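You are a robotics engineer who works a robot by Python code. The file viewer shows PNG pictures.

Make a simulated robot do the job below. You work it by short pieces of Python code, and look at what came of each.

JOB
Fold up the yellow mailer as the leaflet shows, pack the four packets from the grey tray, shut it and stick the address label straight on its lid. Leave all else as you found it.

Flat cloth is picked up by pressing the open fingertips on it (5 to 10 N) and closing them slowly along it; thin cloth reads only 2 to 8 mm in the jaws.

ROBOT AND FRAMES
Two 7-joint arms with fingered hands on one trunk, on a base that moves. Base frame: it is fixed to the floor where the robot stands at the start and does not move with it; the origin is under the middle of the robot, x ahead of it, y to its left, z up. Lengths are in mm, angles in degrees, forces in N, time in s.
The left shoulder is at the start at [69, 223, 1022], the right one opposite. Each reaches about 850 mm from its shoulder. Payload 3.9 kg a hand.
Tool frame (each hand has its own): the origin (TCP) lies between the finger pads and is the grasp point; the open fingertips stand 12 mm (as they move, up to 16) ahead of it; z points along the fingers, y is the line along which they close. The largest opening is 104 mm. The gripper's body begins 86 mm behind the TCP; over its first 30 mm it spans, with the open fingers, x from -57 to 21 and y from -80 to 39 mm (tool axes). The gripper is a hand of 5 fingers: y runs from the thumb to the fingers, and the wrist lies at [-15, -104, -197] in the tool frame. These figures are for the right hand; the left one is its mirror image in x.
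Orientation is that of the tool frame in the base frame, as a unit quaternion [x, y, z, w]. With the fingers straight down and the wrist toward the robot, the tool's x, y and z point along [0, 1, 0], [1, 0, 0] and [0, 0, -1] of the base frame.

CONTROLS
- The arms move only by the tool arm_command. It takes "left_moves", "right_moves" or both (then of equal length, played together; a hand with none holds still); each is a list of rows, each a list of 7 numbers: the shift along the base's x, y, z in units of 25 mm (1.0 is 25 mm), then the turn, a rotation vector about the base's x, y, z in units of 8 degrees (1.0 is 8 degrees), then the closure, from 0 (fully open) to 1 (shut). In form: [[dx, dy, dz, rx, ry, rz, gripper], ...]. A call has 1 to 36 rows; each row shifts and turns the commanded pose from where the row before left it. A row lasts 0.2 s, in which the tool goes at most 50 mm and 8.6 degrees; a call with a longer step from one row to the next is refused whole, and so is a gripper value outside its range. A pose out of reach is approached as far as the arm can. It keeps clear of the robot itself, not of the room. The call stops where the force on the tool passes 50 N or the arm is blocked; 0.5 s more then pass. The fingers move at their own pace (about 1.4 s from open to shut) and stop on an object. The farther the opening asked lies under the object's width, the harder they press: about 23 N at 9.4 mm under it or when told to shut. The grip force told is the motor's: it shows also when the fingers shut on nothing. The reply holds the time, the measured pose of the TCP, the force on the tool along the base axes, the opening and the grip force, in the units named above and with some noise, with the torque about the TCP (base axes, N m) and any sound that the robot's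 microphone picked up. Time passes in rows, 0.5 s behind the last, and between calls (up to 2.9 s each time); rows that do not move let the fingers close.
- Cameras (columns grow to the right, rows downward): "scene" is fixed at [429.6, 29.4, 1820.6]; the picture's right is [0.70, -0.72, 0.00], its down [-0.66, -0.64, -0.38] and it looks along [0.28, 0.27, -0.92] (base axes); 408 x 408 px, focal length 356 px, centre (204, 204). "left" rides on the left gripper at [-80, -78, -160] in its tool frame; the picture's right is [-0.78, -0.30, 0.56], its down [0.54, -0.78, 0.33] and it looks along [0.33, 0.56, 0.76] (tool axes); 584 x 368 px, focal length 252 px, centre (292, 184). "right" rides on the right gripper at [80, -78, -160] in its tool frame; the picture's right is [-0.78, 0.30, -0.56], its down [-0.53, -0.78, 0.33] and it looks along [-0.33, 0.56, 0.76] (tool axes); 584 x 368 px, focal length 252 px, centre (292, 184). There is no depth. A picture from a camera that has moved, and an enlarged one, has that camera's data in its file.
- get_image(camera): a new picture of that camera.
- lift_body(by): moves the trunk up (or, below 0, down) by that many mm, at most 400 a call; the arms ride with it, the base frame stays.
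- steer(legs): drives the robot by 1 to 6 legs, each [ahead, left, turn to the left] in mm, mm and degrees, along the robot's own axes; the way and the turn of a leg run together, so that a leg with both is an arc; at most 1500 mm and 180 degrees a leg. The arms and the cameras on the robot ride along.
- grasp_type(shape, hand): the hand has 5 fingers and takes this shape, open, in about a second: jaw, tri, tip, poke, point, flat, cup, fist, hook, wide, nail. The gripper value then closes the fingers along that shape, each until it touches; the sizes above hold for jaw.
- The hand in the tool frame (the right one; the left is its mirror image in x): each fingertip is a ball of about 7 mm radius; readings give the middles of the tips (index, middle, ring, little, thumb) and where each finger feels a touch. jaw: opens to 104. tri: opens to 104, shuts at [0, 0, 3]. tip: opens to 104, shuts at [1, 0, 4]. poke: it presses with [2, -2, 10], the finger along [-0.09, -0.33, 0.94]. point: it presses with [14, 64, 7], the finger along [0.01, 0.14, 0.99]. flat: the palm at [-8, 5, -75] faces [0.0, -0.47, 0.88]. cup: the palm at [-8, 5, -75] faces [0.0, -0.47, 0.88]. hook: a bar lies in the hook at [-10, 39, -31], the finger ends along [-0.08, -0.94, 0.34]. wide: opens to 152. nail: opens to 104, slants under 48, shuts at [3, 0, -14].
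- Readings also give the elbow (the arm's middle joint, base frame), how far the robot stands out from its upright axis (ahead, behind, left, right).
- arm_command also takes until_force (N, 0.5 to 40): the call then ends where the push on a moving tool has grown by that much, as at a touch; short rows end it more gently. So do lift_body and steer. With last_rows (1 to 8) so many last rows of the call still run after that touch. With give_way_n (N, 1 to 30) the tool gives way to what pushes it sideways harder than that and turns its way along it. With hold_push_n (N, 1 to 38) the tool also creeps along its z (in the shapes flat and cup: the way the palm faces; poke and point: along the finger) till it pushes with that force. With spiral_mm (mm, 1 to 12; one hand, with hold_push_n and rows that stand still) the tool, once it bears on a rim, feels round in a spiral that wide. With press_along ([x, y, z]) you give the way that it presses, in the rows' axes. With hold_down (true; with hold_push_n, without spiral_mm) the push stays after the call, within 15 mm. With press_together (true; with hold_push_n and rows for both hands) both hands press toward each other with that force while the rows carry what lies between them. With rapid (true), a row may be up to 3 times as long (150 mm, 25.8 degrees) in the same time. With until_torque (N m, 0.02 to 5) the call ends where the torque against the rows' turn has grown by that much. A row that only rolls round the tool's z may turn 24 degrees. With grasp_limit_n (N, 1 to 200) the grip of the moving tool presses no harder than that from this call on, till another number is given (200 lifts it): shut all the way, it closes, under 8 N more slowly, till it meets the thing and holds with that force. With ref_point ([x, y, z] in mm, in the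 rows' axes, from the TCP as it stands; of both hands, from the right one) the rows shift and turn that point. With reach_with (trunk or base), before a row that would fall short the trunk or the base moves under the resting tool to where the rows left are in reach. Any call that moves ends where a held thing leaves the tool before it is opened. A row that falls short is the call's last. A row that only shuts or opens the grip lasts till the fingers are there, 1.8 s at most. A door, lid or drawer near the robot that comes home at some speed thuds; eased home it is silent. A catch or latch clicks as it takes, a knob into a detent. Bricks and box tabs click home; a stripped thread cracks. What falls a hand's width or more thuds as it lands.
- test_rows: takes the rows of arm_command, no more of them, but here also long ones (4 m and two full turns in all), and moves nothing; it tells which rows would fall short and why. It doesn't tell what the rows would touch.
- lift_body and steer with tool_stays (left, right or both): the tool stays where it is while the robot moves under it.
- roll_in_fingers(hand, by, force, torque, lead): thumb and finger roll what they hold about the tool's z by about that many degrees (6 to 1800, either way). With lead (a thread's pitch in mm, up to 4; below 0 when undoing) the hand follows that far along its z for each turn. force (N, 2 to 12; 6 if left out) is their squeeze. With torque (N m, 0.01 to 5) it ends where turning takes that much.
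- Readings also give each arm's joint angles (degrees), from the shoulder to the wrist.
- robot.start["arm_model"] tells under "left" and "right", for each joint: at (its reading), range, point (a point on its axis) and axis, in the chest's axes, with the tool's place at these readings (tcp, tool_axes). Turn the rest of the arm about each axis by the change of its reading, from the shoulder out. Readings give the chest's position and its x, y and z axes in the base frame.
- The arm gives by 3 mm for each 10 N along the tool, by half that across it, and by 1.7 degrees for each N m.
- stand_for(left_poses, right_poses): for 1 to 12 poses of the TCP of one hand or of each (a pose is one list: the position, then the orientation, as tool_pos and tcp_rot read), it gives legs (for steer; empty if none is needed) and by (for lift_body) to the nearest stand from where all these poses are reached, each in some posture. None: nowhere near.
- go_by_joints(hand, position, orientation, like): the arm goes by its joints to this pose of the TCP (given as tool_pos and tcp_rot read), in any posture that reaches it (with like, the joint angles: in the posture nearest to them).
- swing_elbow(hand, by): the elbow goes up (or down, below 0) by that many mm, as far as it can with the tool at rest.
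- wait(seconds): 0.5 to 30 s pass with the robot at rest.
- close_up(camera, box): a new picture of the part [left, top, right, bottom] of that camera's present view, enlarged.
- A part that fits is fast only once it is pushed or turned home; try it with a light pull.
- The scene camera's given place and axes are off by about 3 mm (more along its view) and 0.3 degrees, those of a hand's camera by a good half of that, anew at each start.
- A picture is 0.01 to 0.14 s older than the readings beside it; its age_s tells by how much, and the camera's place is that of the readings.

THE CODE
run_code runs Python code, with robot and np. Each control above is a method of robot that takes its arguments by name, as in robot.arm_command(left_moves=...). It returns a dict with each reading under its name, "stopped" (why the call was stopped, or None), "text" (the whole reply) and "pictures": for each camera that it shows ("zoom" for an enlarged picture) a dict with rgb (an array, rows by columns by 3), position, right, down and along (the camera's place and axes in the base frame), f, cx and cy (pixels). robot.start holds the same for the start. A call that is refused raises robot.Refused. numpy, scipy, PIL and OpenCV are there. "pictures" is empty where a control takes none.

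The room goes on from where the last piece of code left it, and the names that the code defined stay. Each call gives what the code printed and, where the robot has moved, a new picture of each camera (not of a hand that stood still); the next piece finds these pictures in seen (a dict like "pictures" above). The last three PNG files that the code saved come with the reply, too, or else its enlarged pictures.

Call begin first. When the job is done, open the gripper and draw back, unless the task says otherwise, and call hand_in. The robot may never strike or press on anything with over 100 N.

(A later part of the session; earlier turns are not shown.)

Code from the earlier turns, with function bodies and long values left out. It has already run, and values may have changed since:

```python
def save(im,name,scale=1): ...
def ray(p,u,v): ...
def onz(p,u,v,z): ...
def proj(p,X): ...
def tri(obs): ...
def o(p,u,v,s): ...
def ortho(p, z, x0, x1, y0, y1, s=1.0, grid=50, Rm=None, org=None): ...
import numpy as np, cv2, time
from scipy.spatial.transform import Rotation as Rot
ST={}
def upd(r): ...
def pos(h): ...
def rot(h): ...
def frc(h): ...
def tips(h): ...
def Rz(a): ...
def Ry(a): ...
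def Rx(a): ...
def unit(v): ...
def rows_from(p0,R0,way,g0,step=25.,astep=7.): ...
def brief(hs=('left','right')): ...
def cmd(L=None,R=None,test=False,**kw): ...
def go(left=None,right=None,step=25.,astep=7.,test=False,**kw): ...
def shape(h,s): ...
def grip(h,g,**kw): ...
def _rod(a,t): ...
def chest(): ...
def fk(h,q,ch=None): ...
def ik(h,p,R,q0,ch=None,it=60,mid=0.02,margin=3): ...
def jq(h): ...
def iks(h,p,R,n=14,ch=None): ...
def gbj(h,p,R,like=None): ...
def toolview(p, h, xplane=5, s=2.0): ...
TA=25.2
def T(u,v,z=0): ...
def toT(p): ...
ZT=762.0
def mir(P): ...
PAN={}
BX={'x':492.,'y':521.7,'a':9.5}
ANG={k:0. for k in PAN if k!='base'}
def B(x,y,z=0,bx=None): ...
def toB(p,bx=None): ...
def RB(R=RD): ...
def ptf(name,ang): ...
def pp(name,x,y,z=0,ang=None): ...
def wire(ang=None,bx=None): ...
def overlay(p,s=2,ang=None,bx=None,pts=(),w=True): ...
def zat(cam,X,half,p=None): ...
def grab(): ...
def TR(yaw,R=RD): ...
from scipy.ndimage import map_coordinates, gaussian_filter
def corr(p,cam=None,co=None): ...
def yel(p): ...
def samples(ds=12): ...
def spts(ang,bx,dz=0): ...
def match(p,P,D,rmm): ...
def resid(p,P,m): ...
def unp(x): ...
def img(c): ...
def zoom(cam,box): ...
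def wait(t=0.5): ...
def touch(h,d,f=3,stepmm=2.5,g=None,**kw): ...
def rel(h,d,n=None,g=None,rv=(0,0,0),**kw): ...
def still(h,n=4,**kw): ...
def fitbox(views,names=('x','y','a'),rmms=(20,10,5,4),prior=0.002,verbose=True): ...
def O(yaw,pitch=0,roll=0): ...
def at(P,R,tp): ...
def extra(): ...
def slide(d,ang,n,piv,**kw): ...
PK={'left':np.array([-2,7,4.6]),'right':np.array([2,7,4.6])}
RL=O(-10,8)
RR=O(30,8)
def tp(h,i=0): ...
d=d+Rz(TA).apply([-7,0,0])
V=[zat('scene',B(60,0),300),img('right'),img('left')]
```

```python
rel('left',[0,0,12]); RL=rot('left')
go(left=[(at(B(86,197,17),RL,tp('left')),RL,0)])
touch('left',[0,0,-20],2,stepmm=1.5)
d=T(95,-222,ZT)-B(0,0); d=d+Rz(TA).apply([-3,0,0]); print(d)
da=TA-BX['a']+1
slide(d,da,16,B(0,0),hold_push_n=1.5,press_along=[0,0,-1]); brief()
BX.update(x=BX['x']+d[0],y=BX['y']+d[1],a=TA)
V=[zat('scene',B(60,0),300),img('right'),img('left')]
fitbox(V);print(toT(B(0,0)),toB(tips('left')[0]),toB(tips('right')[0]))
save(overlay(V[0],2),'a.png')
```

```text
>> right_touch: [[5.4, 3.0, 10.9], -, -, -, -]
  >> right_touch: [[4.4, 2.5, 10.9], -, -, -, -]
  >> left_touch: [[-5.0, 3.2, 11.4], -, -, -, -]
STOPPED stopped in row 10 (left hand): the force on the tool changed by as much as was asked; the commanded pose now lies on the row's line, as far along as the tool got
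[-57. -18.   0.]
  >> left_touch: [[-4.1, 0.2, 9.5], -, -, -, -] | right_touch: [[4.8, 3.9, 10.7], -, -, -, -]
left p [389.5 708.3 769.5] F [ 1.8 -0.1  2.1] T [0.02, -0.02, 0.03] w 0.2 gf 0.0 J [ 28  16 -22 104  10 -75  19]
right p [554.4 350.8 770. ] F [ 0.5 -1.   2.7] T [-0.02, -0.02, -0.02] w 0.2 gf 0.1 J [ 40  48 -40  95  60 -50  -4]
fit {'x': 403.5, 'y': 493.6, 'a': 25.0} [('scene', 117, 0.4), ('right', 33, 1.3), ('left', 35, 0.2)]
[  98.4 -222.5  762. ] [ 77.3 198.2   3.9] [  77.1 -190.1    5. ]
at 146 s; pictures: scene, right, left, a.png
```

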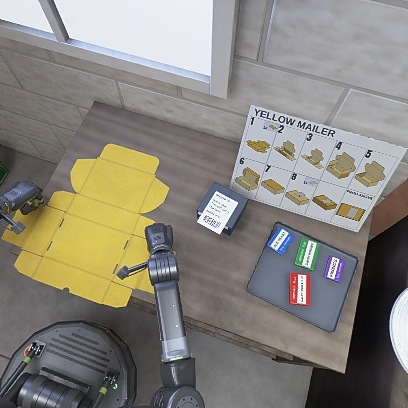

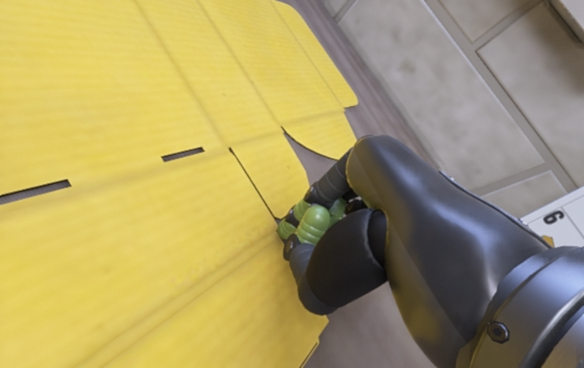

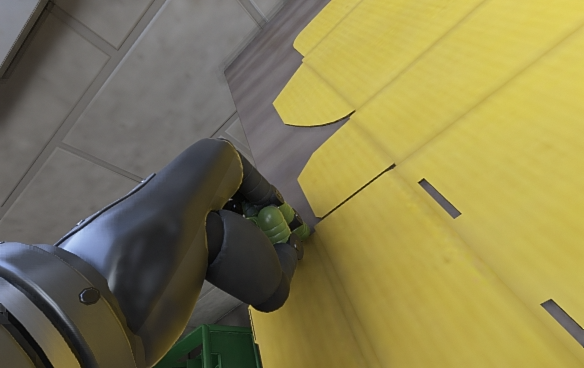

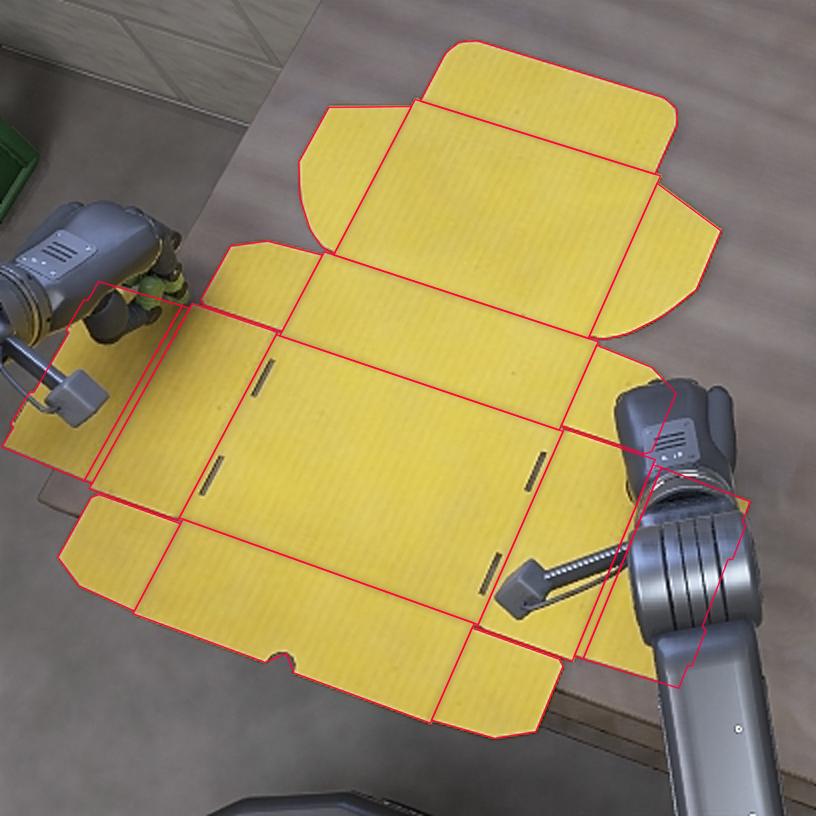

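```python
rel('left',[0,0,70])
go(left=[(T(100,40,900),O(-30,5),0)])
rel('right',Rz(TA).apply([4,0,0]),hold_push_n=1.5,press_along=[0,0,-1])
rel('right',Rz(TA).apply([0,92,0]),n=16,hold_push_n=1.5,press_along=[0,0,-1]); brief()
c=T(98,-133);BX.update(x=c[0],y=c[1])
V=[zat('scene',B(60,0),300),img('right'),img('left')]
fitbox(V);print(toT(B(0,0)),toB(tips('right')[0]))
save(overlay(V[0],2),'a.png')
```

```text
>> right_touch: [[4.2, 3.1, 10.8], -, -, -, -]
  >> right_touch: [[5.3, 2.3, 10.1], -, -, -, -]
  >> right_touch: [[4.5, 2.4, 10.9], -, -, -, -]
  >> right_touch: [[6.0, 4.9, 11.2], -, -, -, -]
left p [295.5 735.  900. ] F [-0.7  0.3  0.4] T [0.0, -0.01, 0.01] w 0.2 gf 0.0 J [ 34  30  -6 119  47 -96   0]
right p [519.4 436.7 770.6] F [ 0.8 -1.1  1.6] T [0.02, 0.02, 0.0] w 0.2 gf 0.0 J [ 43  37 -44  97  46 -56   8]
fit {'x': 361.0, 'y': 568.8, 'a': 26.7} [('scene', 96, 0.4), ('right', 31, 1.1), ('left', 84, 0.5)]
[  92.  -136.3  762. ] [  82.7 -186.5    6.3]
at 153 s; pictures: scene, right, left, a.png
```

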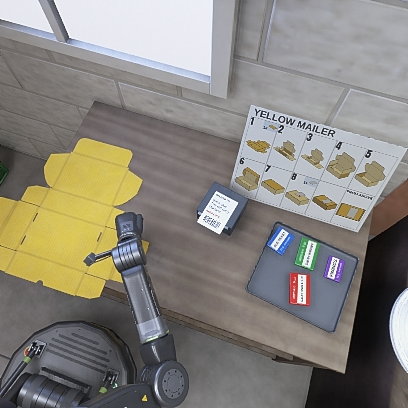

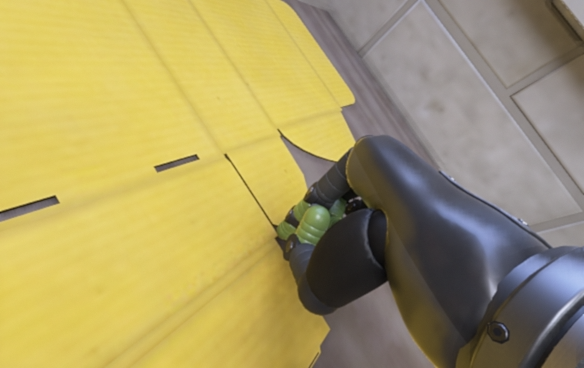

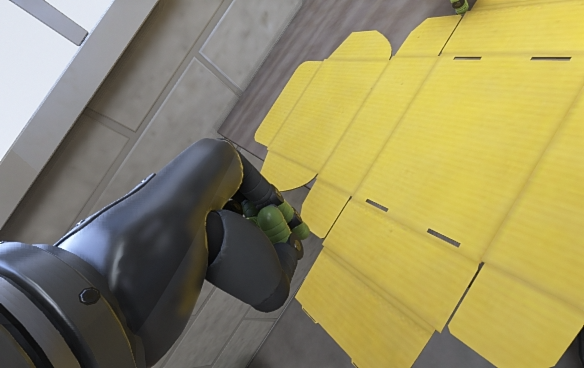

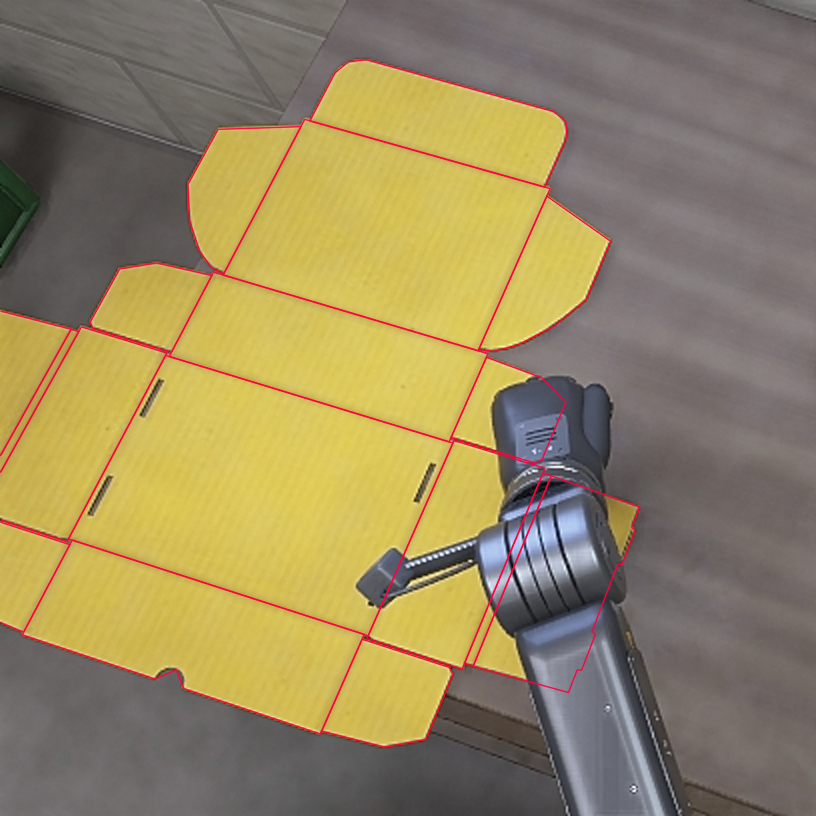

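```python
rel('right',[0,0,70])
shape('right','jaw'); shape('left','flat')
RR=O(80,0)
go(right=[(B(5,-110,70),RR,0),(B(5,-110,25),RR,0)]); 
touch('right',[0,0,-20],3,stepmm=2)
still('right',6,hold_push_n=10,hold_down=True); brief(['right']); print(toB(tips('right')))
RL=O(-28,35)
tpl=tp('left',1); print(tpl)
way=[(at(B(-190,60,110),RL,tpl),RL,0),(at(B(-190,60,-32),RL,tpl),RL,0),(at(B(-124,40,-32),RL,tpl),RL,0)]
go(left=way,test=True)
for w in way: print([np.round(q).astype(int).tolist() for q in iks('left',w[0],w[1],n=4)])
```

```text
>> right_touch: [-, [-7.5, 61.7, 11.6], -, -, -]
STOPPED stopped in row 9 (right hand): the force on the tool changed by as much as was asked; the commanded pose now lies on the row's line, as far along as the tool got
  >> right_touch: [-, [-7.8, 60.6, 12.4], -, -, [-0.1, -59.7, 8.7]]
right p [414.2 474.2 773. ] F [ 0.5 -3.2 10.4] T [0.59, 0.11, -0.01] w 97.8 gf 0.1 J [ 51  31 -52  93  76 -70 -39]
[[   9.9  -50.9    9.4]
 [  25.8  -52.     8.7]
 [  42.3  -55.4   12.9]
 [  57.   -60.8   31.7]
 [  -5.1 -165.9    8.3]]
[ 10.5 105.9 -20. ]
left hand would fall short: row 6, 7, 8, 9, 10, 11, 12, 13 (row 6: joint 4 at its end (1 is at the shoulder); short by 24.0 mm and 2.0 degrees; another posture of the arm reaches the last pose; with reach_with the robot looks for a place from which the rows are in reach)
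left fingertips at the last pose, as now bent (base frame): [[223.0, 528.0, 723.0], [234.0, 549.0, 730.0], [225.0, 572.0, 728.0], [201.0, 594.0, 726.0], [177.0, 500.0, 724.0]]
[]
[[-46, 27, -21, 118, 39, 12, -36], [-49, 15, -11, 118, -34, 12, 31], [-8, 54, -74, 118, -89, -51, 111]]
[[-36, 19, -19, 117, 14, 0, -12], [-36, 20, -19, 117, -55, 0, 57], [-6, 49, -64, 117, -78, -41, 103]]
at 164 s; pictures: scene, right
```

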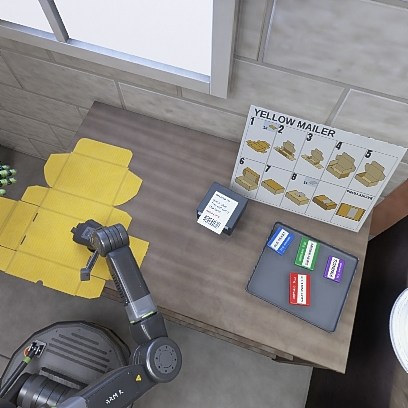

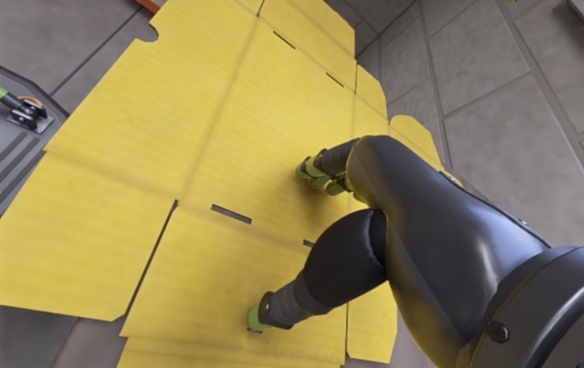

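```python
def track(h,way,q0=None,ch=None,n=6,show=True):
    q=jq(h) if q0 is None else np.array(q0,float); p0,R0=(pos(h),rot(h)) if q0 is None else (way[0][0],way[0][1]); out=[]
    for w in way:
        p1,R1=np.array(w[0]),w[1]; rv=(R1*R0.inv()).as_rotvec(); worst=0
        for i in range(1,n+1):
            q,e,a=ik(h,p0+(p1-p0)*i/n,Rot.from_rotvec(rv*i/n)*R0,q,ch,it=20); worst=max(worst,e+a)
        out.append((np.round(q).astype(int).tolist(),round(worst,1),int(fk(h,q,ch)[2][3][2]))); p0,R0=p1,R1
    if show:
        for o_ in out: print('  ',o_)
    return out
cp,cR=chest()
for back in(0,70):
  for yaw,pit in((-28,15),(-50,15),(-50,28)):
    RL=O(yaw,pit)
    way=[(at(B(-180,60,60),RL,tpl),RL,0),(at(B(-180,60,-32),RL,tpl),RL,0),(at(B(-124,40,-32),RL,tpl),RL,0),(at(B(-57,40,48),RL,tpl),RL,0)]
    print(back,yaw,pit); track('left',way,ch=(cp-Rz(TA).apply([back,0,0]),cR))
```

```text
0 -28 15
   ([-19, 66, -55, 141, -37, -59, 64], np.float64(169.1), 975)
   ([-13, 57, -62, 137, -45, -50, 72], np.float64(111.7), 929)
   ([-6, 51, -57, 135, -29, -50, 60], np.float64(0.0), 895)
   ([7, 50, -48, 141, -3, -61, 47], np.float64(12.0), 891)
0 -50 15
   ([-20, 86, -37, 141, -19, -27, 62], np.float64(93.2), 1073)
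   ([-6, 72, -57, 133, -28, -22, 62], np.float64(64.2), 995)
   ([7, 66, -59, 129, -3, -23, 42], np.float64(0.0), 963)
   ([22, 68, -54, 134, 31, -32, 24], np.float64(0.0), 983)
0 -50 28
   ([-46, 61, -10, 140, 15, -6, 11], np.float64(17.8), 994)
   ([-32, 55, -27, 122, 10, 3, 10], np.float64(0.0), 946)
   ([-15, 54, -37, 119, 13, -3, 13], np.float64(0.0), 918)
   ([5, 63, -44, 126, 19, -13, 24], np.float64(0.0), 952)
70 -28 15
   ([-6, 59, -46, 141, -13, -59, 52], np.float64(94.8), 931)
   ([-7, 53, -53, 134, -25, -46, 60], np.float64(67.1), 907)
   ([2, 47, -51, 129, -12, -48, 50], np.float64(0.0), 876)
   ([17, 46, -46, 132, 9, -59, 41], np.float64(0.0), 883)
70 -50 15
   ([-3, 74, -35, 141, 24, -29, 26], np.float64(11.8), 1011)
   ([1, 66, -50, 127, 10, -20, 30], np.float64(0.0), 966)
   ([15, 60, -55, 121, 25, -24, 19], np.float64(0.0), 940)
   ([29, 60, -51, 122, 49, -35, 7], np.float64(0.0), 954)
70 -50 28
   ([-21, 64, -23, 134, 26, -11, 11], np.float64(0.0), 970)
   ([-12, 57, -38, 117, 16, 0, 13], np.float64(0.0), 930)
   ([5, 55, -49, 112, 19, -4, 17], np.float64(0.0), 913)
   ([27, 61, -59, 116, 34, -11, 17], np.float64(0.0), 955)
at 164 s; pictures: none, as the robot has not moved
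```

```python
rel('right',[0,0,40])
upd(robot.steer(legs=[[-110,0,0]],tool_stays='both')); brief(); print(ST['robot x, y, heading'],toT([*ST['robot x, y, heading'][:2],0]))
def hold(h,P,R,g=None,f=10,above=25):
    go(**{h:[(np.array(P)+[0,0,above],R,g)]})
    touch(h,[0,0,-above-5],3,stepmm=2.5)
    still(h,6,hold_push_n=f,hold_down=True,press_along=[0,0,-1]); brief([h])
hold('right',B(5,-110,12),RR,0,above=12)
RL=O(-50,18)
print(RB(Rot.identity()).inv().apply(RL.apply(np.array(ST['left_fingertips']))-RL.apply(tp('left',2))))
tpl=tp('left',2)
way=[(at(B(-175,80,90),RL,tpl),RL,0),(at(B(-175,70,-40),RL,tpl),RL,0)]
go(left=way,test=True)
```

```text
left p [296.  736.2 898.3] F [-0.2  0.   0.6] T [-0.02, -0.01, 0.01] w 0.0 gf 0.1 J [ 48  25 -14  94  44 -88  -9]
right p [413.3 473.2 806.1] F [ 0.6 -0.4  0.4] T [0.01, -0.02, 0.0] w 98.9 gf 0.1 J [ 66  18 -50  62  80 -76 -53]
[-147.6, 289.0, 24.7] [-487.3 -173.     0. ]
  >> right_touch: [-, [-8.5, 62.5, 11.0], -, -, -]
STOPPED stopped in row 7 (right hand): the force on the tool changed by as much as was asked; the commanded pose now lies on the row's line, as far along as the tool got
  >> right_touch: [-, [-9.0, 62.0, 11.1], -, -, -]
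right p [413.7 473.7 772.9] F [ 0.5 -3.1 10.9] T [0.6, 0.11, -0.04] w 97.9 gf 0.1 J [ 63  17 -50  58  80 -73 -58]
[[-35.  -25.7  -3.6]
 [-10.6 -22.3  -1.2]
 [ -0.   -0.    0. ]
 [  1.1  32.9   4. ]
 [-85.1 -11.7   9.2]]
every row is in reach
left fingertips at the last pose, as now bent (base frame): [[154.0, 514.0, 718.0], [174.0, 529.0, 721.0], [174.0, 553.0, 722.0], [160.0, 583.0, 727.0], [102.0, 504.0, 731.0]]
at 174 s; pictures: scene
```

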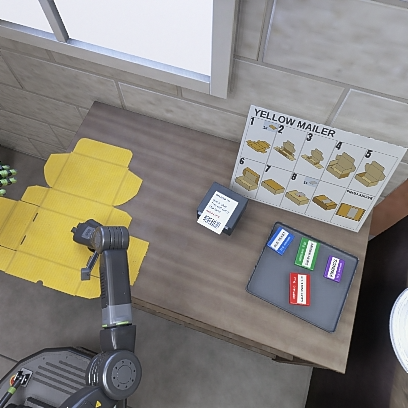

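```python
def Bp(name,x,y,z,**ang): return B(*pp(name,x,y,z,ang))
go(left=way+[(at(B(-122,30,-40),RL,tpl),RL,0),(at(B(-122,30,-22),RL,tpl),RL,0)]); brief(['left'])
arc=[(at(Bp('F',-122,30,-9,F=a),RL,tpl),RL,0,1) for a in range(-10,46,5)]
go(left=arc,step=8); still('left',8); brief()
print(toB(tips('left')))
ANG['F']=45
V=[zat('scene',B(-30,0),220),img('right'),img('left')]
fitbox(V,('x','y','a','F'))
save(np.hstack([overlay(V[0],1.8),overlay(V[1],2)[:734]]),'a.png')
```

```text
>> left_touch: [-, -, -, [54.0, 51.2, -69.3], -] | right_touch: [-, [-7.7, 61.2, 11.1], -, -, [1.7, -60.0, 8.6]]
left p [147.5 543.5 688.3] F [-0.4  0.1 -2.3] T [-0.07, 0.09, -0.01] w 0.0 gf 0.0 J [ -6  19 -11 117  46 -54 -37]
  >> left_touch: [-, -, -, [55.3, 62.6, -55.0], -] | right_touch: [-, [-6.5, 62.7, 11.0], -, -, [1.6, -60.4, 7.9]]
  >> left_touch: [-, -, -, [56.1, 67.4, -55.7], -] | right_touch: [-, [-6.1, 62.1, 10.9], -, -, [2.5, -63.2, 7.2]]
left p [154.4 547.2 738. ] F [-2.4 -0.3 -3.7] T [-0.13, 0.04, 0.06] w 0.0 gf 0.1 J [ -3  19 -10 124  45 -62 -30]
right p [415.2 475.  779.5] F [ 3.   0.8 10.1] T [0.39, 0.04, -0.15] w 93.8 gf 0.0 J [ 64  17 -50  58  80 -73 -57]
[[-149.2    4.3   24.7]
 [-125.2    8.1   27.9]
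 [-113.7   29.5   29. ]
 [-112.2   63.4   33.9]
 [-199.7   18.4   38.2]]
fit {'x': 375.4, 'y': 567.9, 'a': 26.2, 'F': 17.4} [('scene', 79, 1.5), ('right', 37, 0.5), ('left', 67, 2.6)]
at 186 s; pictures: scene, right, left, a.png
```

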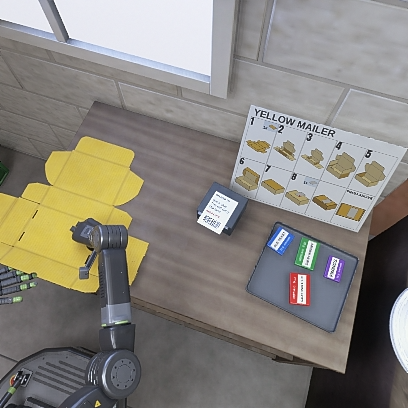

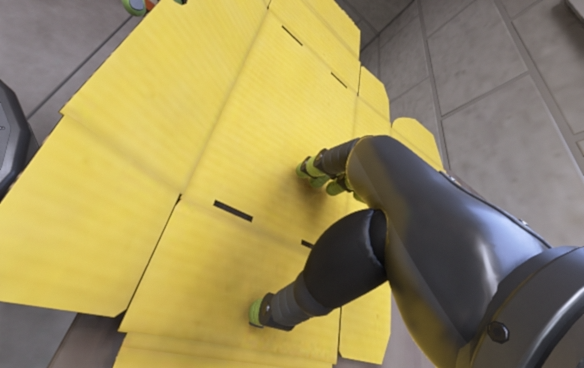

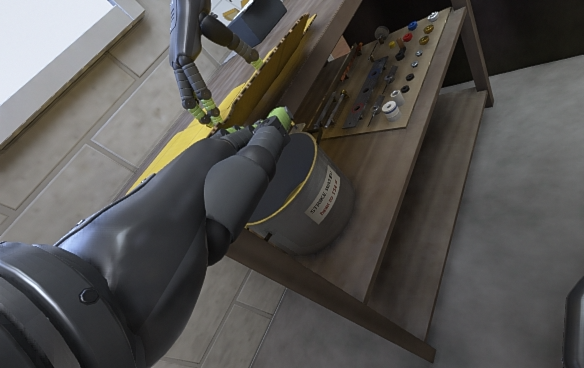

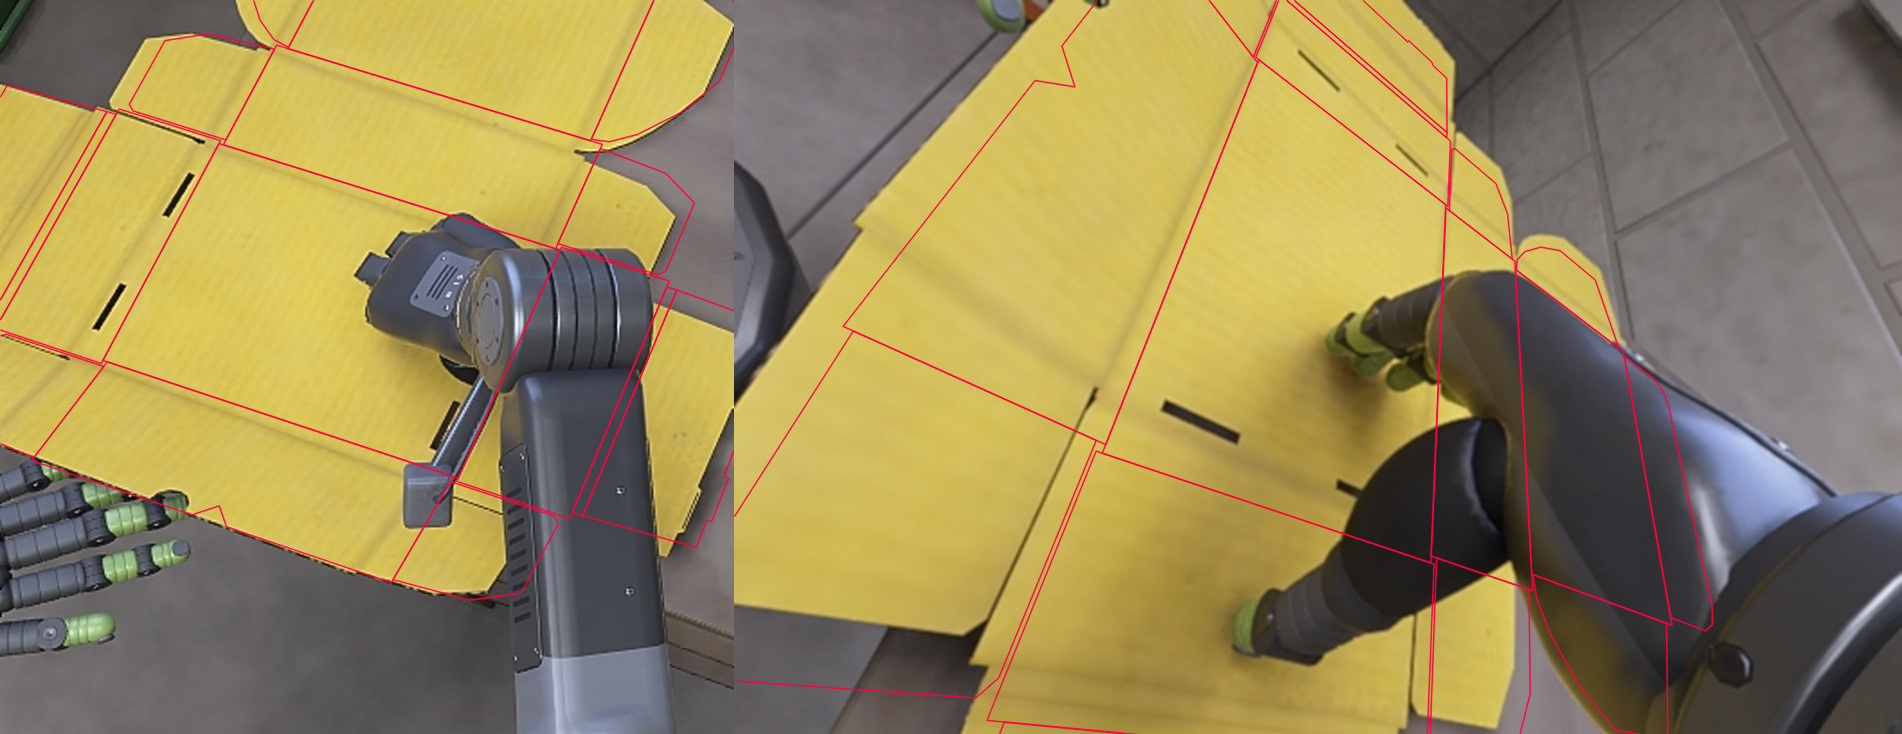

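```python
BX.update(x=361.0,y=568.8,a=26.7)
go(left=[(at(B(-175,50,-10),RL,tpl),RL,0)],step=6); still('left',4); brief()
rel('right',[0,0,50])
ANG['F']=10
V=[zat('scene',B(30,0),260),img('right'),img('left')]
fitbox(V,('x','y','a','F'))
save(np.hstack([overlay(V[0],1.8),overlay(V[1],2)[:734]]),'a.png')
```

```text
>> right_touch: [-, [-8.3, 61.6, 10.3], -, -, -]
  >> right_touch: [-, [-8.1, 62.3, 10.5], -, -, [-0.1, -60.3, 7.9]]
left p [ 92.3 538.5 697.4] F [ 0.4 -0.5 -0.2] T [0.01, 0.03, 0.0] w 0.0 gf 0.0 J [-17  23  -7 126  49 -52 -38]
right p [413.5 474.7 772.9] F [ 1.  -1.1 10.7] T [0.57, 0.09, -0.02] w 104.1 gf 0.0 J [ 63  17 -50  58  80 -73 -58]
fit {'x': 363.2, 'y': 572.6, 'a': 25.3, 'F': 14.5} [('scene', 114, 0.8), ('right', 89, 0.8), ('left', 225, 3.7)]
at 194 s; pictures: scene, right, left, a.png
```

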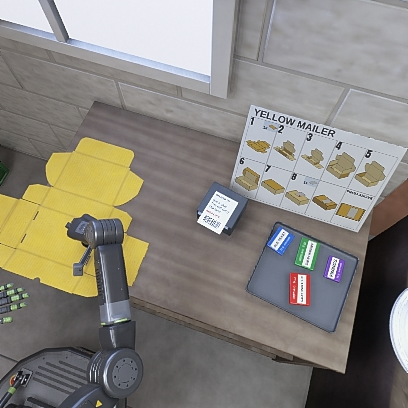

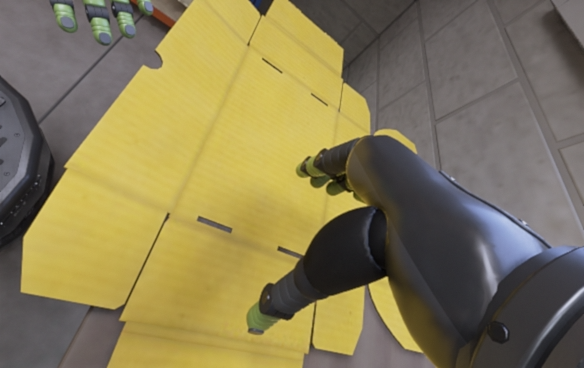

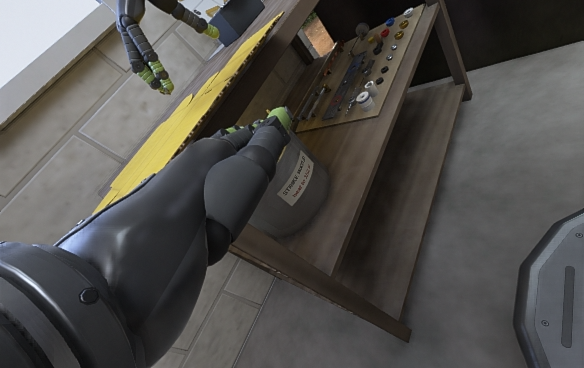

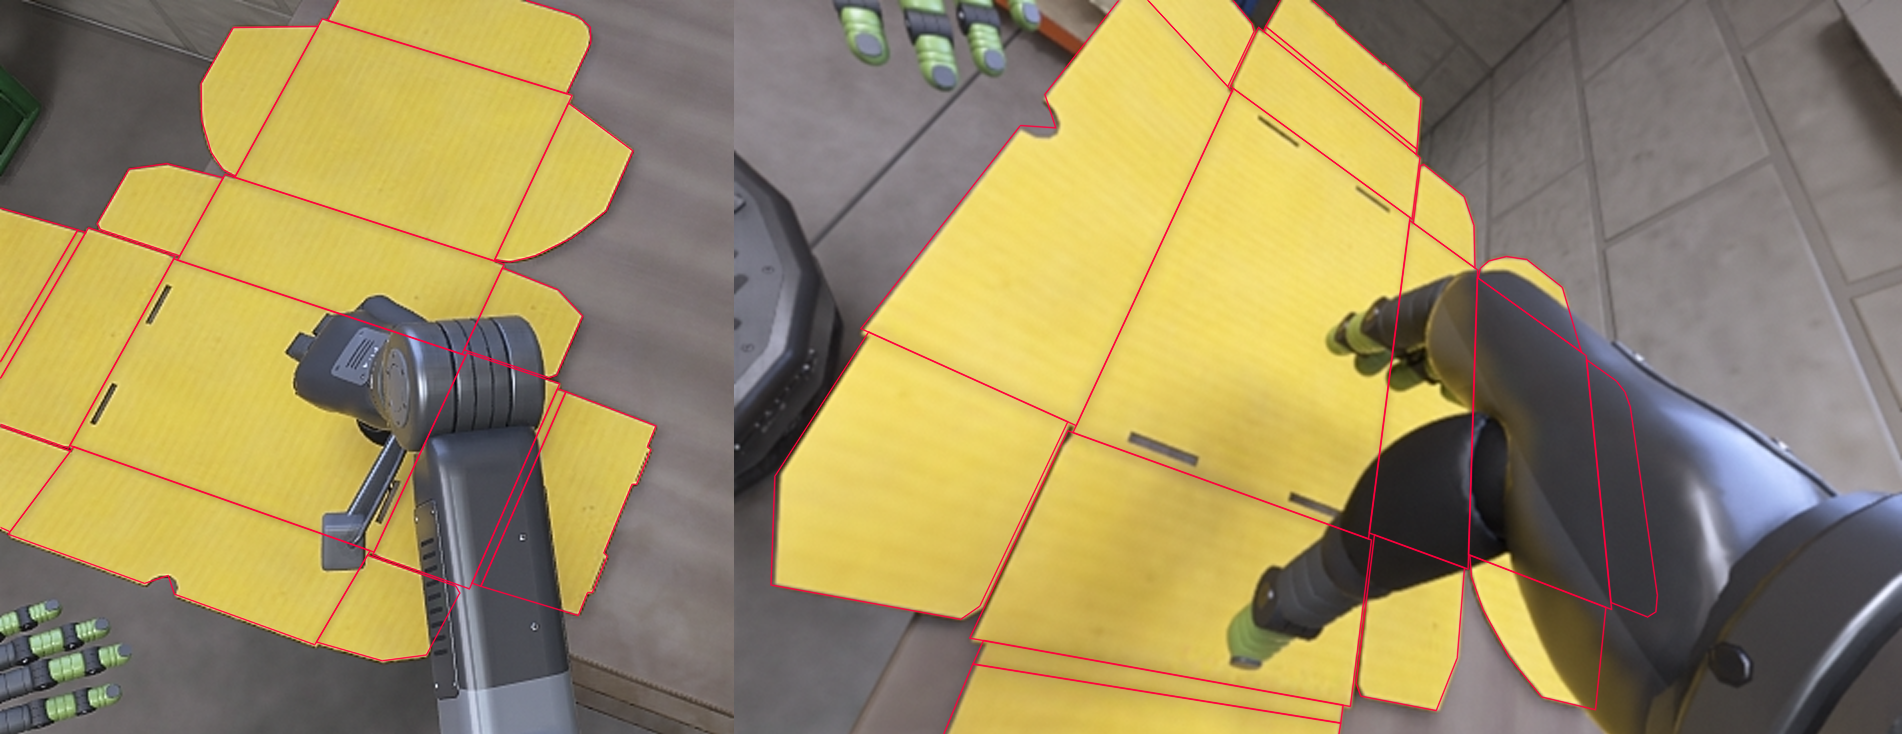

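```python
RR=O(90,1.2)
hold('right',B(-5,15,12),RR,0,f=22,above=15); print(toB(tips('right')))
go(left=[(at(B(-165,30,-28),RL,tpl),RL,0),(at(B(-126,15,-25),RL,tpl),RL,0)],step=12)
for a0_,a1_ in((0,40),(45,70),(75,100)):
    arc=[(at(Bp('F',-127,15,-10,F=a),RL,tpl),RL,0,1) for a in range(a0_,a1_+1,5)]
    go(left=arc+[(None,None,None,6)],step=8); print(a1_,Rz(-BX['a']).apply(frc('left')),Rz(-BX['a']).apply(frc('right')),toB(pos('right')))
ANG['F']=100
V=[zat('scene',B(30,0),260),img('right'),img('left')]
save(np.hstack([overlay(V[0],1.8),overlay(V[1],2)[:734]]),'a.png')
```

```text
STOPPED stopped in row 8 (right hand): the force on the tool changed by as much as was asked; the commanded pose now lies on the row's line, as far along as the tool got
  >> right_touch: [-, [-7.4, 60.7, 11.2], -, -, [0.1, -62.7, 4.7]]
right p [353.2 583.7 771. ] F [ 0.3 -3.8 20.7] T [0.84, 0.28, -0.01] w 99.0 gf 0.0 J [ 67   0 -51  43  77 -71 -64]
[[ -9.4  71.9   9. ]
 [  7.3  71.5   7.5]
 [ 23.2  72.9  12.8]
 [ 38.5  69.5  31.6]
 [ -4.8 -48.9   7.2]]
  >> right_touch: [-, [-7.2, 64.1, 11.1], -, -, [-0.2, -65.6, 4.4]]
  >> left_touch: [-, -, -, [58.7, 77.4, -41.7], -] | right_touch: [-, [-6.6, 62.4, 10.7], -, -, [-0.8, -67.0, 4.1]]
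40 [-2.4 -1.4 -4.9] [-1.5 -0.6 21.2] [-4.6 16.9  8.9]
  >> left_touch: [-, -, -, [59.3, 85.4, -41.5], -] | right_touch: [-, [-6.9, 62.1, 12.7], -, -, [-0.6, -67.2, 4.0]]
70 [-3.4 -0.1 -1.5] [ 0.  -0.7 21.4] [-4.4 16.7  9.1]
  >> left_touch: [-, -, -, [59.4, 82.1, -34.9], -] | right_touch: [-, [-6.8, 61.3, 10.9], -, -, [-0.7, -66.4, 3.9]]
100 [-3.2 -0.2  0. ] [ 0.4 -0.6 21. ] [-4.5 17.   8.9]
at 212 s; pictures: scene, right, left, a.png
```

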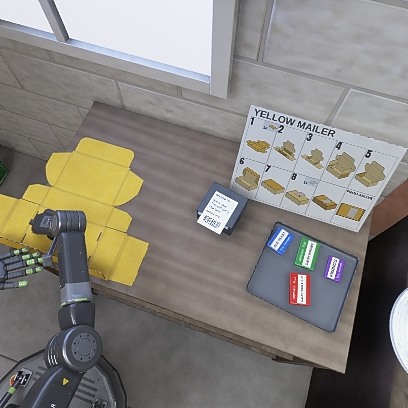

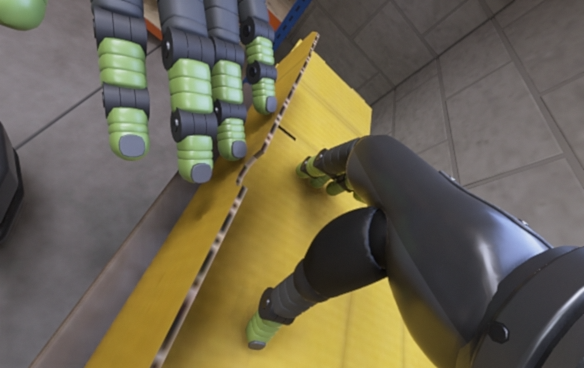

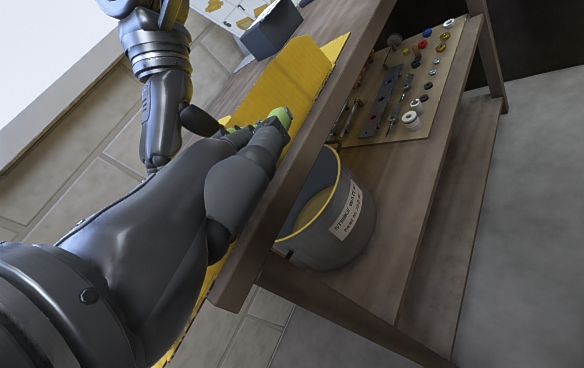

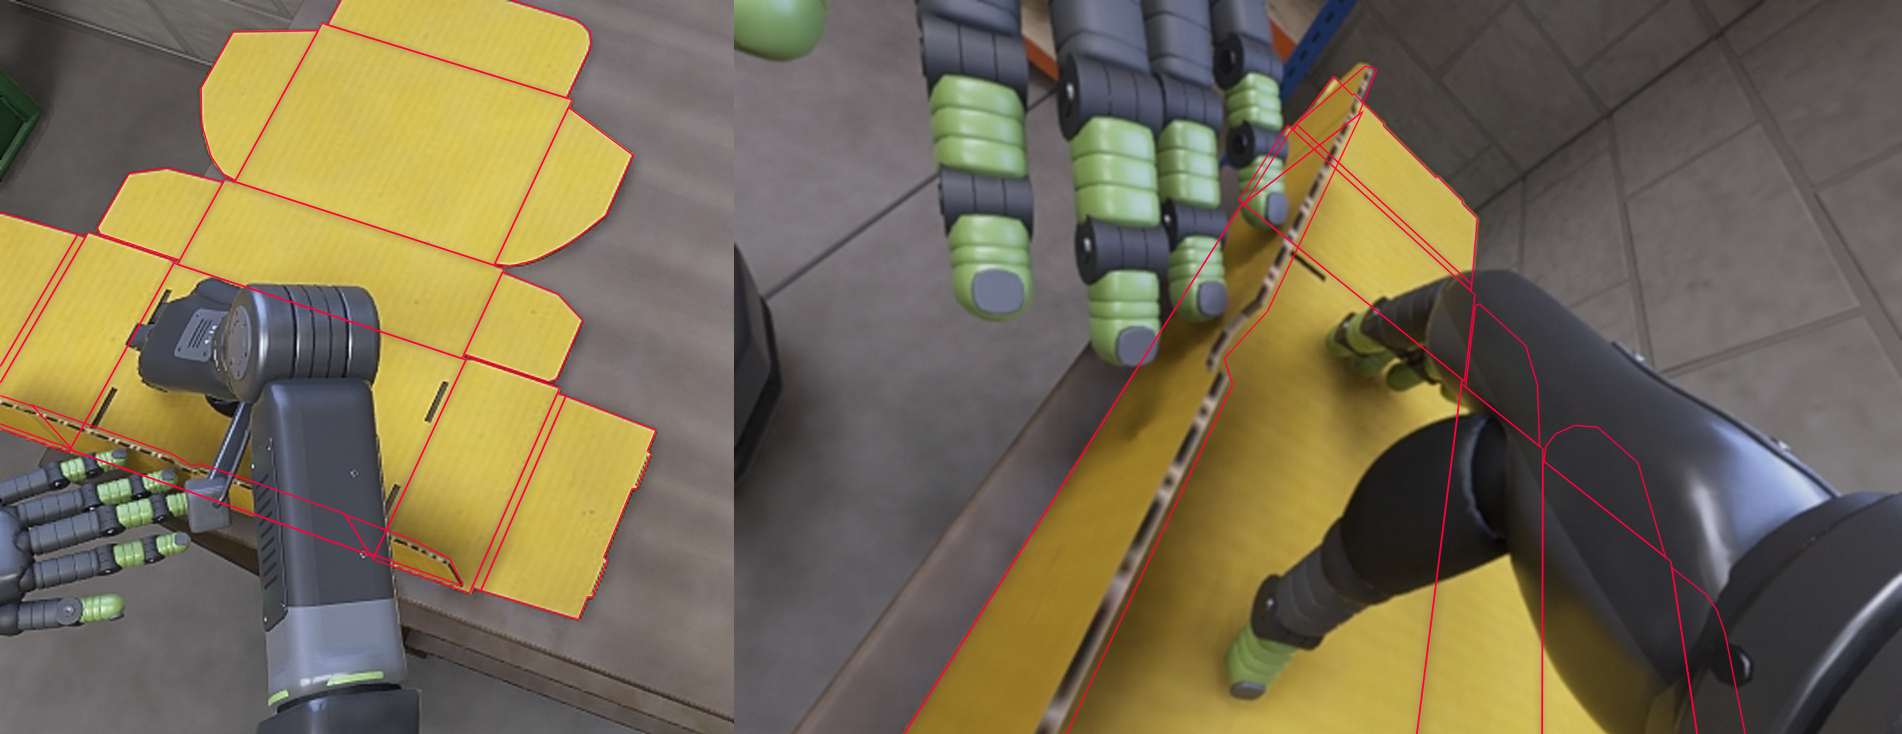

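```python
src9=r'''
def Bp(name,x,y,z,**ang): return B(*pp(name,x,y,z,ang))
def tp(h,i=0): return np.array(ST[h+'_fingertips'][i],float)
def fB(h): return Rz(-BX['a']).apply(frc(h))
def hold(h,P,R,g=None,f=10,above=25):
    go(**{h:[(np.array(P)+[0,0,above],R,g)]})
    touch(h,[0,0,-above-5],3,stepmm=2.5)
    still(h,6,hold_push_n=f,hold_down=True,press_along=[0,0,-1]); brief([h])
def angle_at(name,p,u,v,r,s=1):
    # angle of panel 'name' whose edge at distance r from its hinge passes through pixel (u,v)
    par,hp,d,_=PAN[name]; d=np.array(d,float); t=np.array([-d[1],d[0]])
    o,dd=ray(p,u/s,v/s); best=[]
    A=np.arange(-30,190,0.25); E=[]
    for a in A:
        q=np.array(hp)+d*r
        P0=Bp(name,*q,0,**{name:a});P1=Bp(name,*(q+t),0,**{name:a}); n=np.cross(P1-P0,dd)
        E.append((P0-o)@n/np.linalg.norm(n))
    E=np.array(E); return [float(A[i]) for i in np.where(E[:-1]*E[1:]<0)[0]]
def edges_scan(name,p,edge,rng):
    # darkness of the projected cut edge for each angle
    Y=yel(p);out=[]
    a,b=np.array(edge,float); ts=np.linspace(0,1,60)[:,None]
    for an in rng:
        R,t=ptf(name,{**ANG,name:an}); P=np.c_[a+(b-a)*ts,np.zeros(60)]@R.T+t
        uv=proj(p,Rz(BX['a']).apply(P)+[BX['x'],BX['y'],ZT])-0.5
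        ok=(uv.min(1)>0)&(uv[:,0]<Y.shape[1]-1)&(uv[:,1]<Y.shape[0]-1)
        out.append(map_coordinates(Y,[uv[ok,1],uv[ok,0]],order=1).mean() if ok.any() else np.nan)
    return np.array(out)
def show(*ims,name='a.png',H=None):
    H=H or min(i.shape[0] for i in ims)
    save(np.hstack([cv2.resize(i,(int(i.shape[1]*H/i.shape[0]),H),interpolation=cv2.INTER_AREA) for i in ims]),name)
'''
open('lib.py','a').write(src9); exec(src9)
def measF(lo=55,hi=135):
    p=img('right'); rng=np.arange(lo,hi,1.); e=edges_scan('F',p,[(-145,-100),(-145,100)],rng)
    print(dict(zip(rng[::2].astype(int).tolist(),np.round(e[::2]).astype(int).tolist()))); return p
measF(85,110)
go(left=[(at(B(-135,15,50),RL,tpl),RL,0)],step=8); wait(1)
p=measF(55,100)
wait(8); p=measF(55,100)
ANG['F']=75
show(overlay(p,1.5))
```

```text
{85: 3, 87: 41, 89: 57, 91: 66, 93: 73, 95: 73, 97: 28, 99: 49, 101: 77, 103: 81, 105: 84, 107: 87, 109: 89}
  >> right_touch: [-, [-6.9, 62.8, 10.6], -, -, [-1.4, -67.3, 5.3]]
{55: 6, 57: 6, 59: 6, 61: 6, 63: 6, 65: 5, 67: 24, 69: 75, 71: 77, 73: 83, 75: 83, 77: 81, 79: 79, 81: 75, 83: 69, 85: 58, 87: 68, 89: 87, 91: 93, 93: 96, 95: 97, 97: 98, 99: 99}
{55: 6, 57: 6, 59: 6, 61: 6, 63: 6, 65: 5, 67: 23, 69: 72, 71: 75, 73: 81, 75: 80, 77: 79, 79: 77, 81: 73, 83: 67, 85: 57, 87: 66, 89: 84, 91: 90, 93: 93, 95: 94, 97: 95, 99: 96}
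at 223 s; pictures: scene, left, a.png
```

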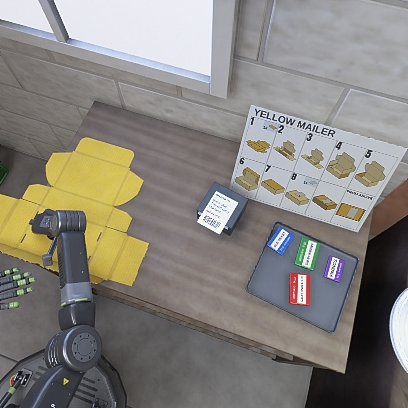

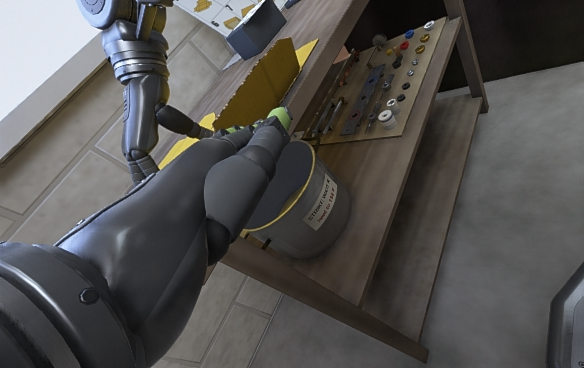

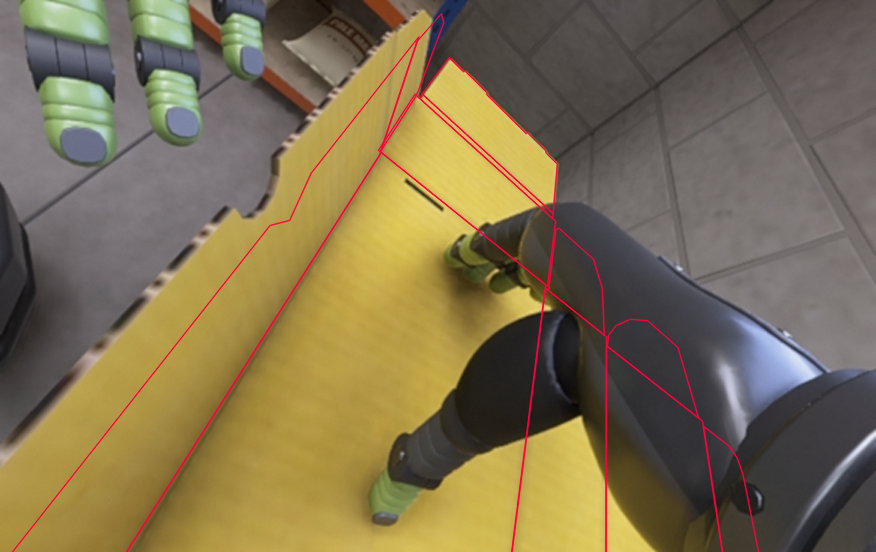

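```python
rel('right',[0,0,14])
hold('right',B(8,15,12),RR,0,f=20,above=8)
def foldF(amax):
    arc=[(at(Bp('F',-125,15,-10,F=a),RL,tpl),RL,0) for a in np.linspace(60,amax,12)]
    go(left=arc+[(None,None,None,3)],step=8); print(fB('left'))
    measF(amax-14,amax+8)
    go(left=[(at(B(-115,15,50),RL,tpl),RL,0)],step=8)
    return measF(76,102)
p=foldF(124)
ANG['F']=88
show(overlay(p,1.5))
```

```text
>> right_touch: [-, [-8.3, 60.3, 13.3], -, -, -]
  >> right_touch: [-, [-8.8, 62.4, 11.5], -, -, -]
STOPPED stopped in row 6 (right hand): the force on the tool changed by as much as was asked; the commanded pose now lies on the row's line, as far along as the tool got
  >> right_touch: [-, [-7.9, 60.8, 12.2], -, -, [-0.5, -59.6, 7.1]]
right p [364.1 589.3 772.3] F [ 0.3 -4.9 20.1] T [0.79, 0.24, -0.02] w 100.1 gf 0.1 J [ 71  -2 -57  34  85 -69 -68]
  >> left_touch: [-, -, [36.9, 104.9, -24.3], -, -] | right_touch: [-, [-8.6, 64.8, 11.2], -, -, [-0.7, -67.1, 4.6]]
[-2.6 -1.7 -0.7]
{110: 83, 112: 86, 114: 89, 116: 80, 118: 24, 120: 58, 122: 72, 124: 75, 126: 77, 128: 78, 130: 79}
  >> right_touch: [-, [-7.7, 62.0, 10.2], -, -, [3.8, -63.2, 7.8]]
{76: 5, 78: 5, 80: 14, 82: 65, 84: 71, 86: 70, 88: 66, 90: 58, 92: 44, 94: 62, 96: 69, 98: 74, 100: 78}
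at 235 s; pictures: scene, right, left, a.png
```

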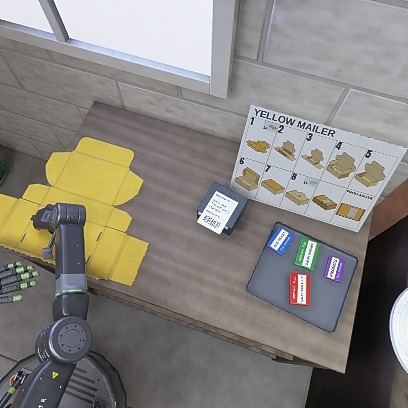

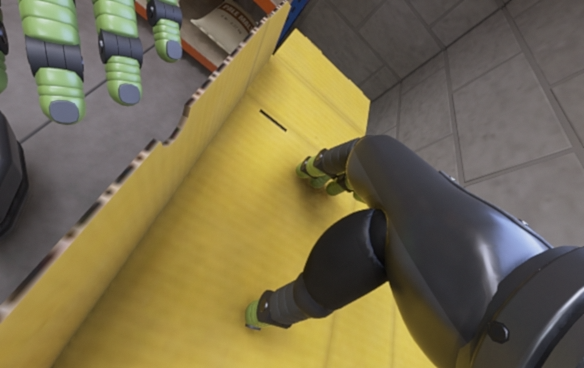

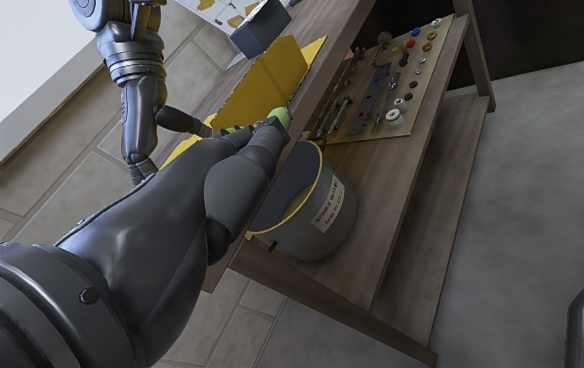

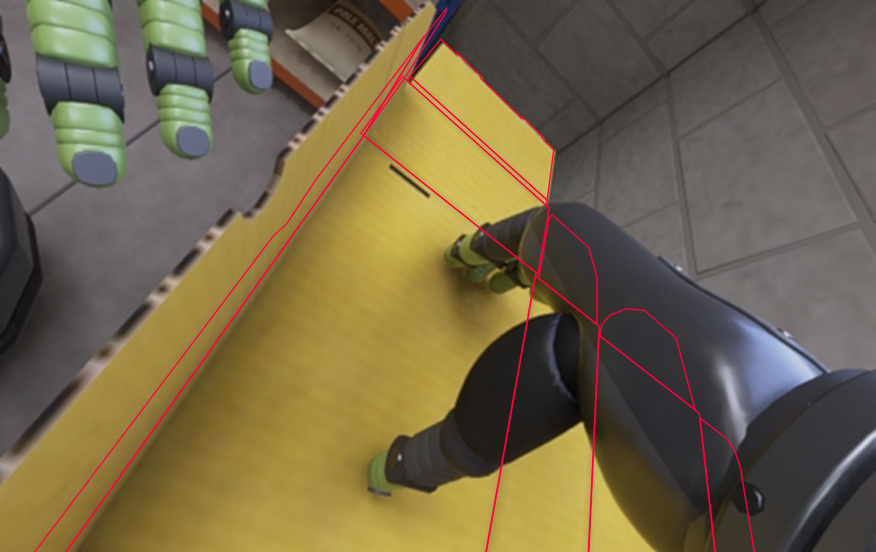

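```python
p=foldF(141)
ANG['F']=90
show(overlay(p,1.5))
```

```text
>> left_touch: [-, -, [36.4, 102.4, -23.3], -, -] | right_touch: [-, [-7.9, 62.1, 11.4], -, -, [3.6, -64.0, 8.0]]
[-4.9 -0.5  1.7]
{127: 89, 129: 89, 131: 81, 133: 54, 135: 50, 137: 62, 139: 66, 141: 67, 143: 67, 145: 67, 147: 66}
  >> right_touch: [-, [-8.8, 61.6, 10.5], -, -, [2.9, -63.8, 7.5]]
{76: 6, 78: 6, 80: 5, 82: 5, 84: 3, 86: 0, 88: 0, 90: 23, 92: 34, 94: 34, 96: 73, 98: 76, 100: 78}
at 244 s; pictures: scene, a.png
```

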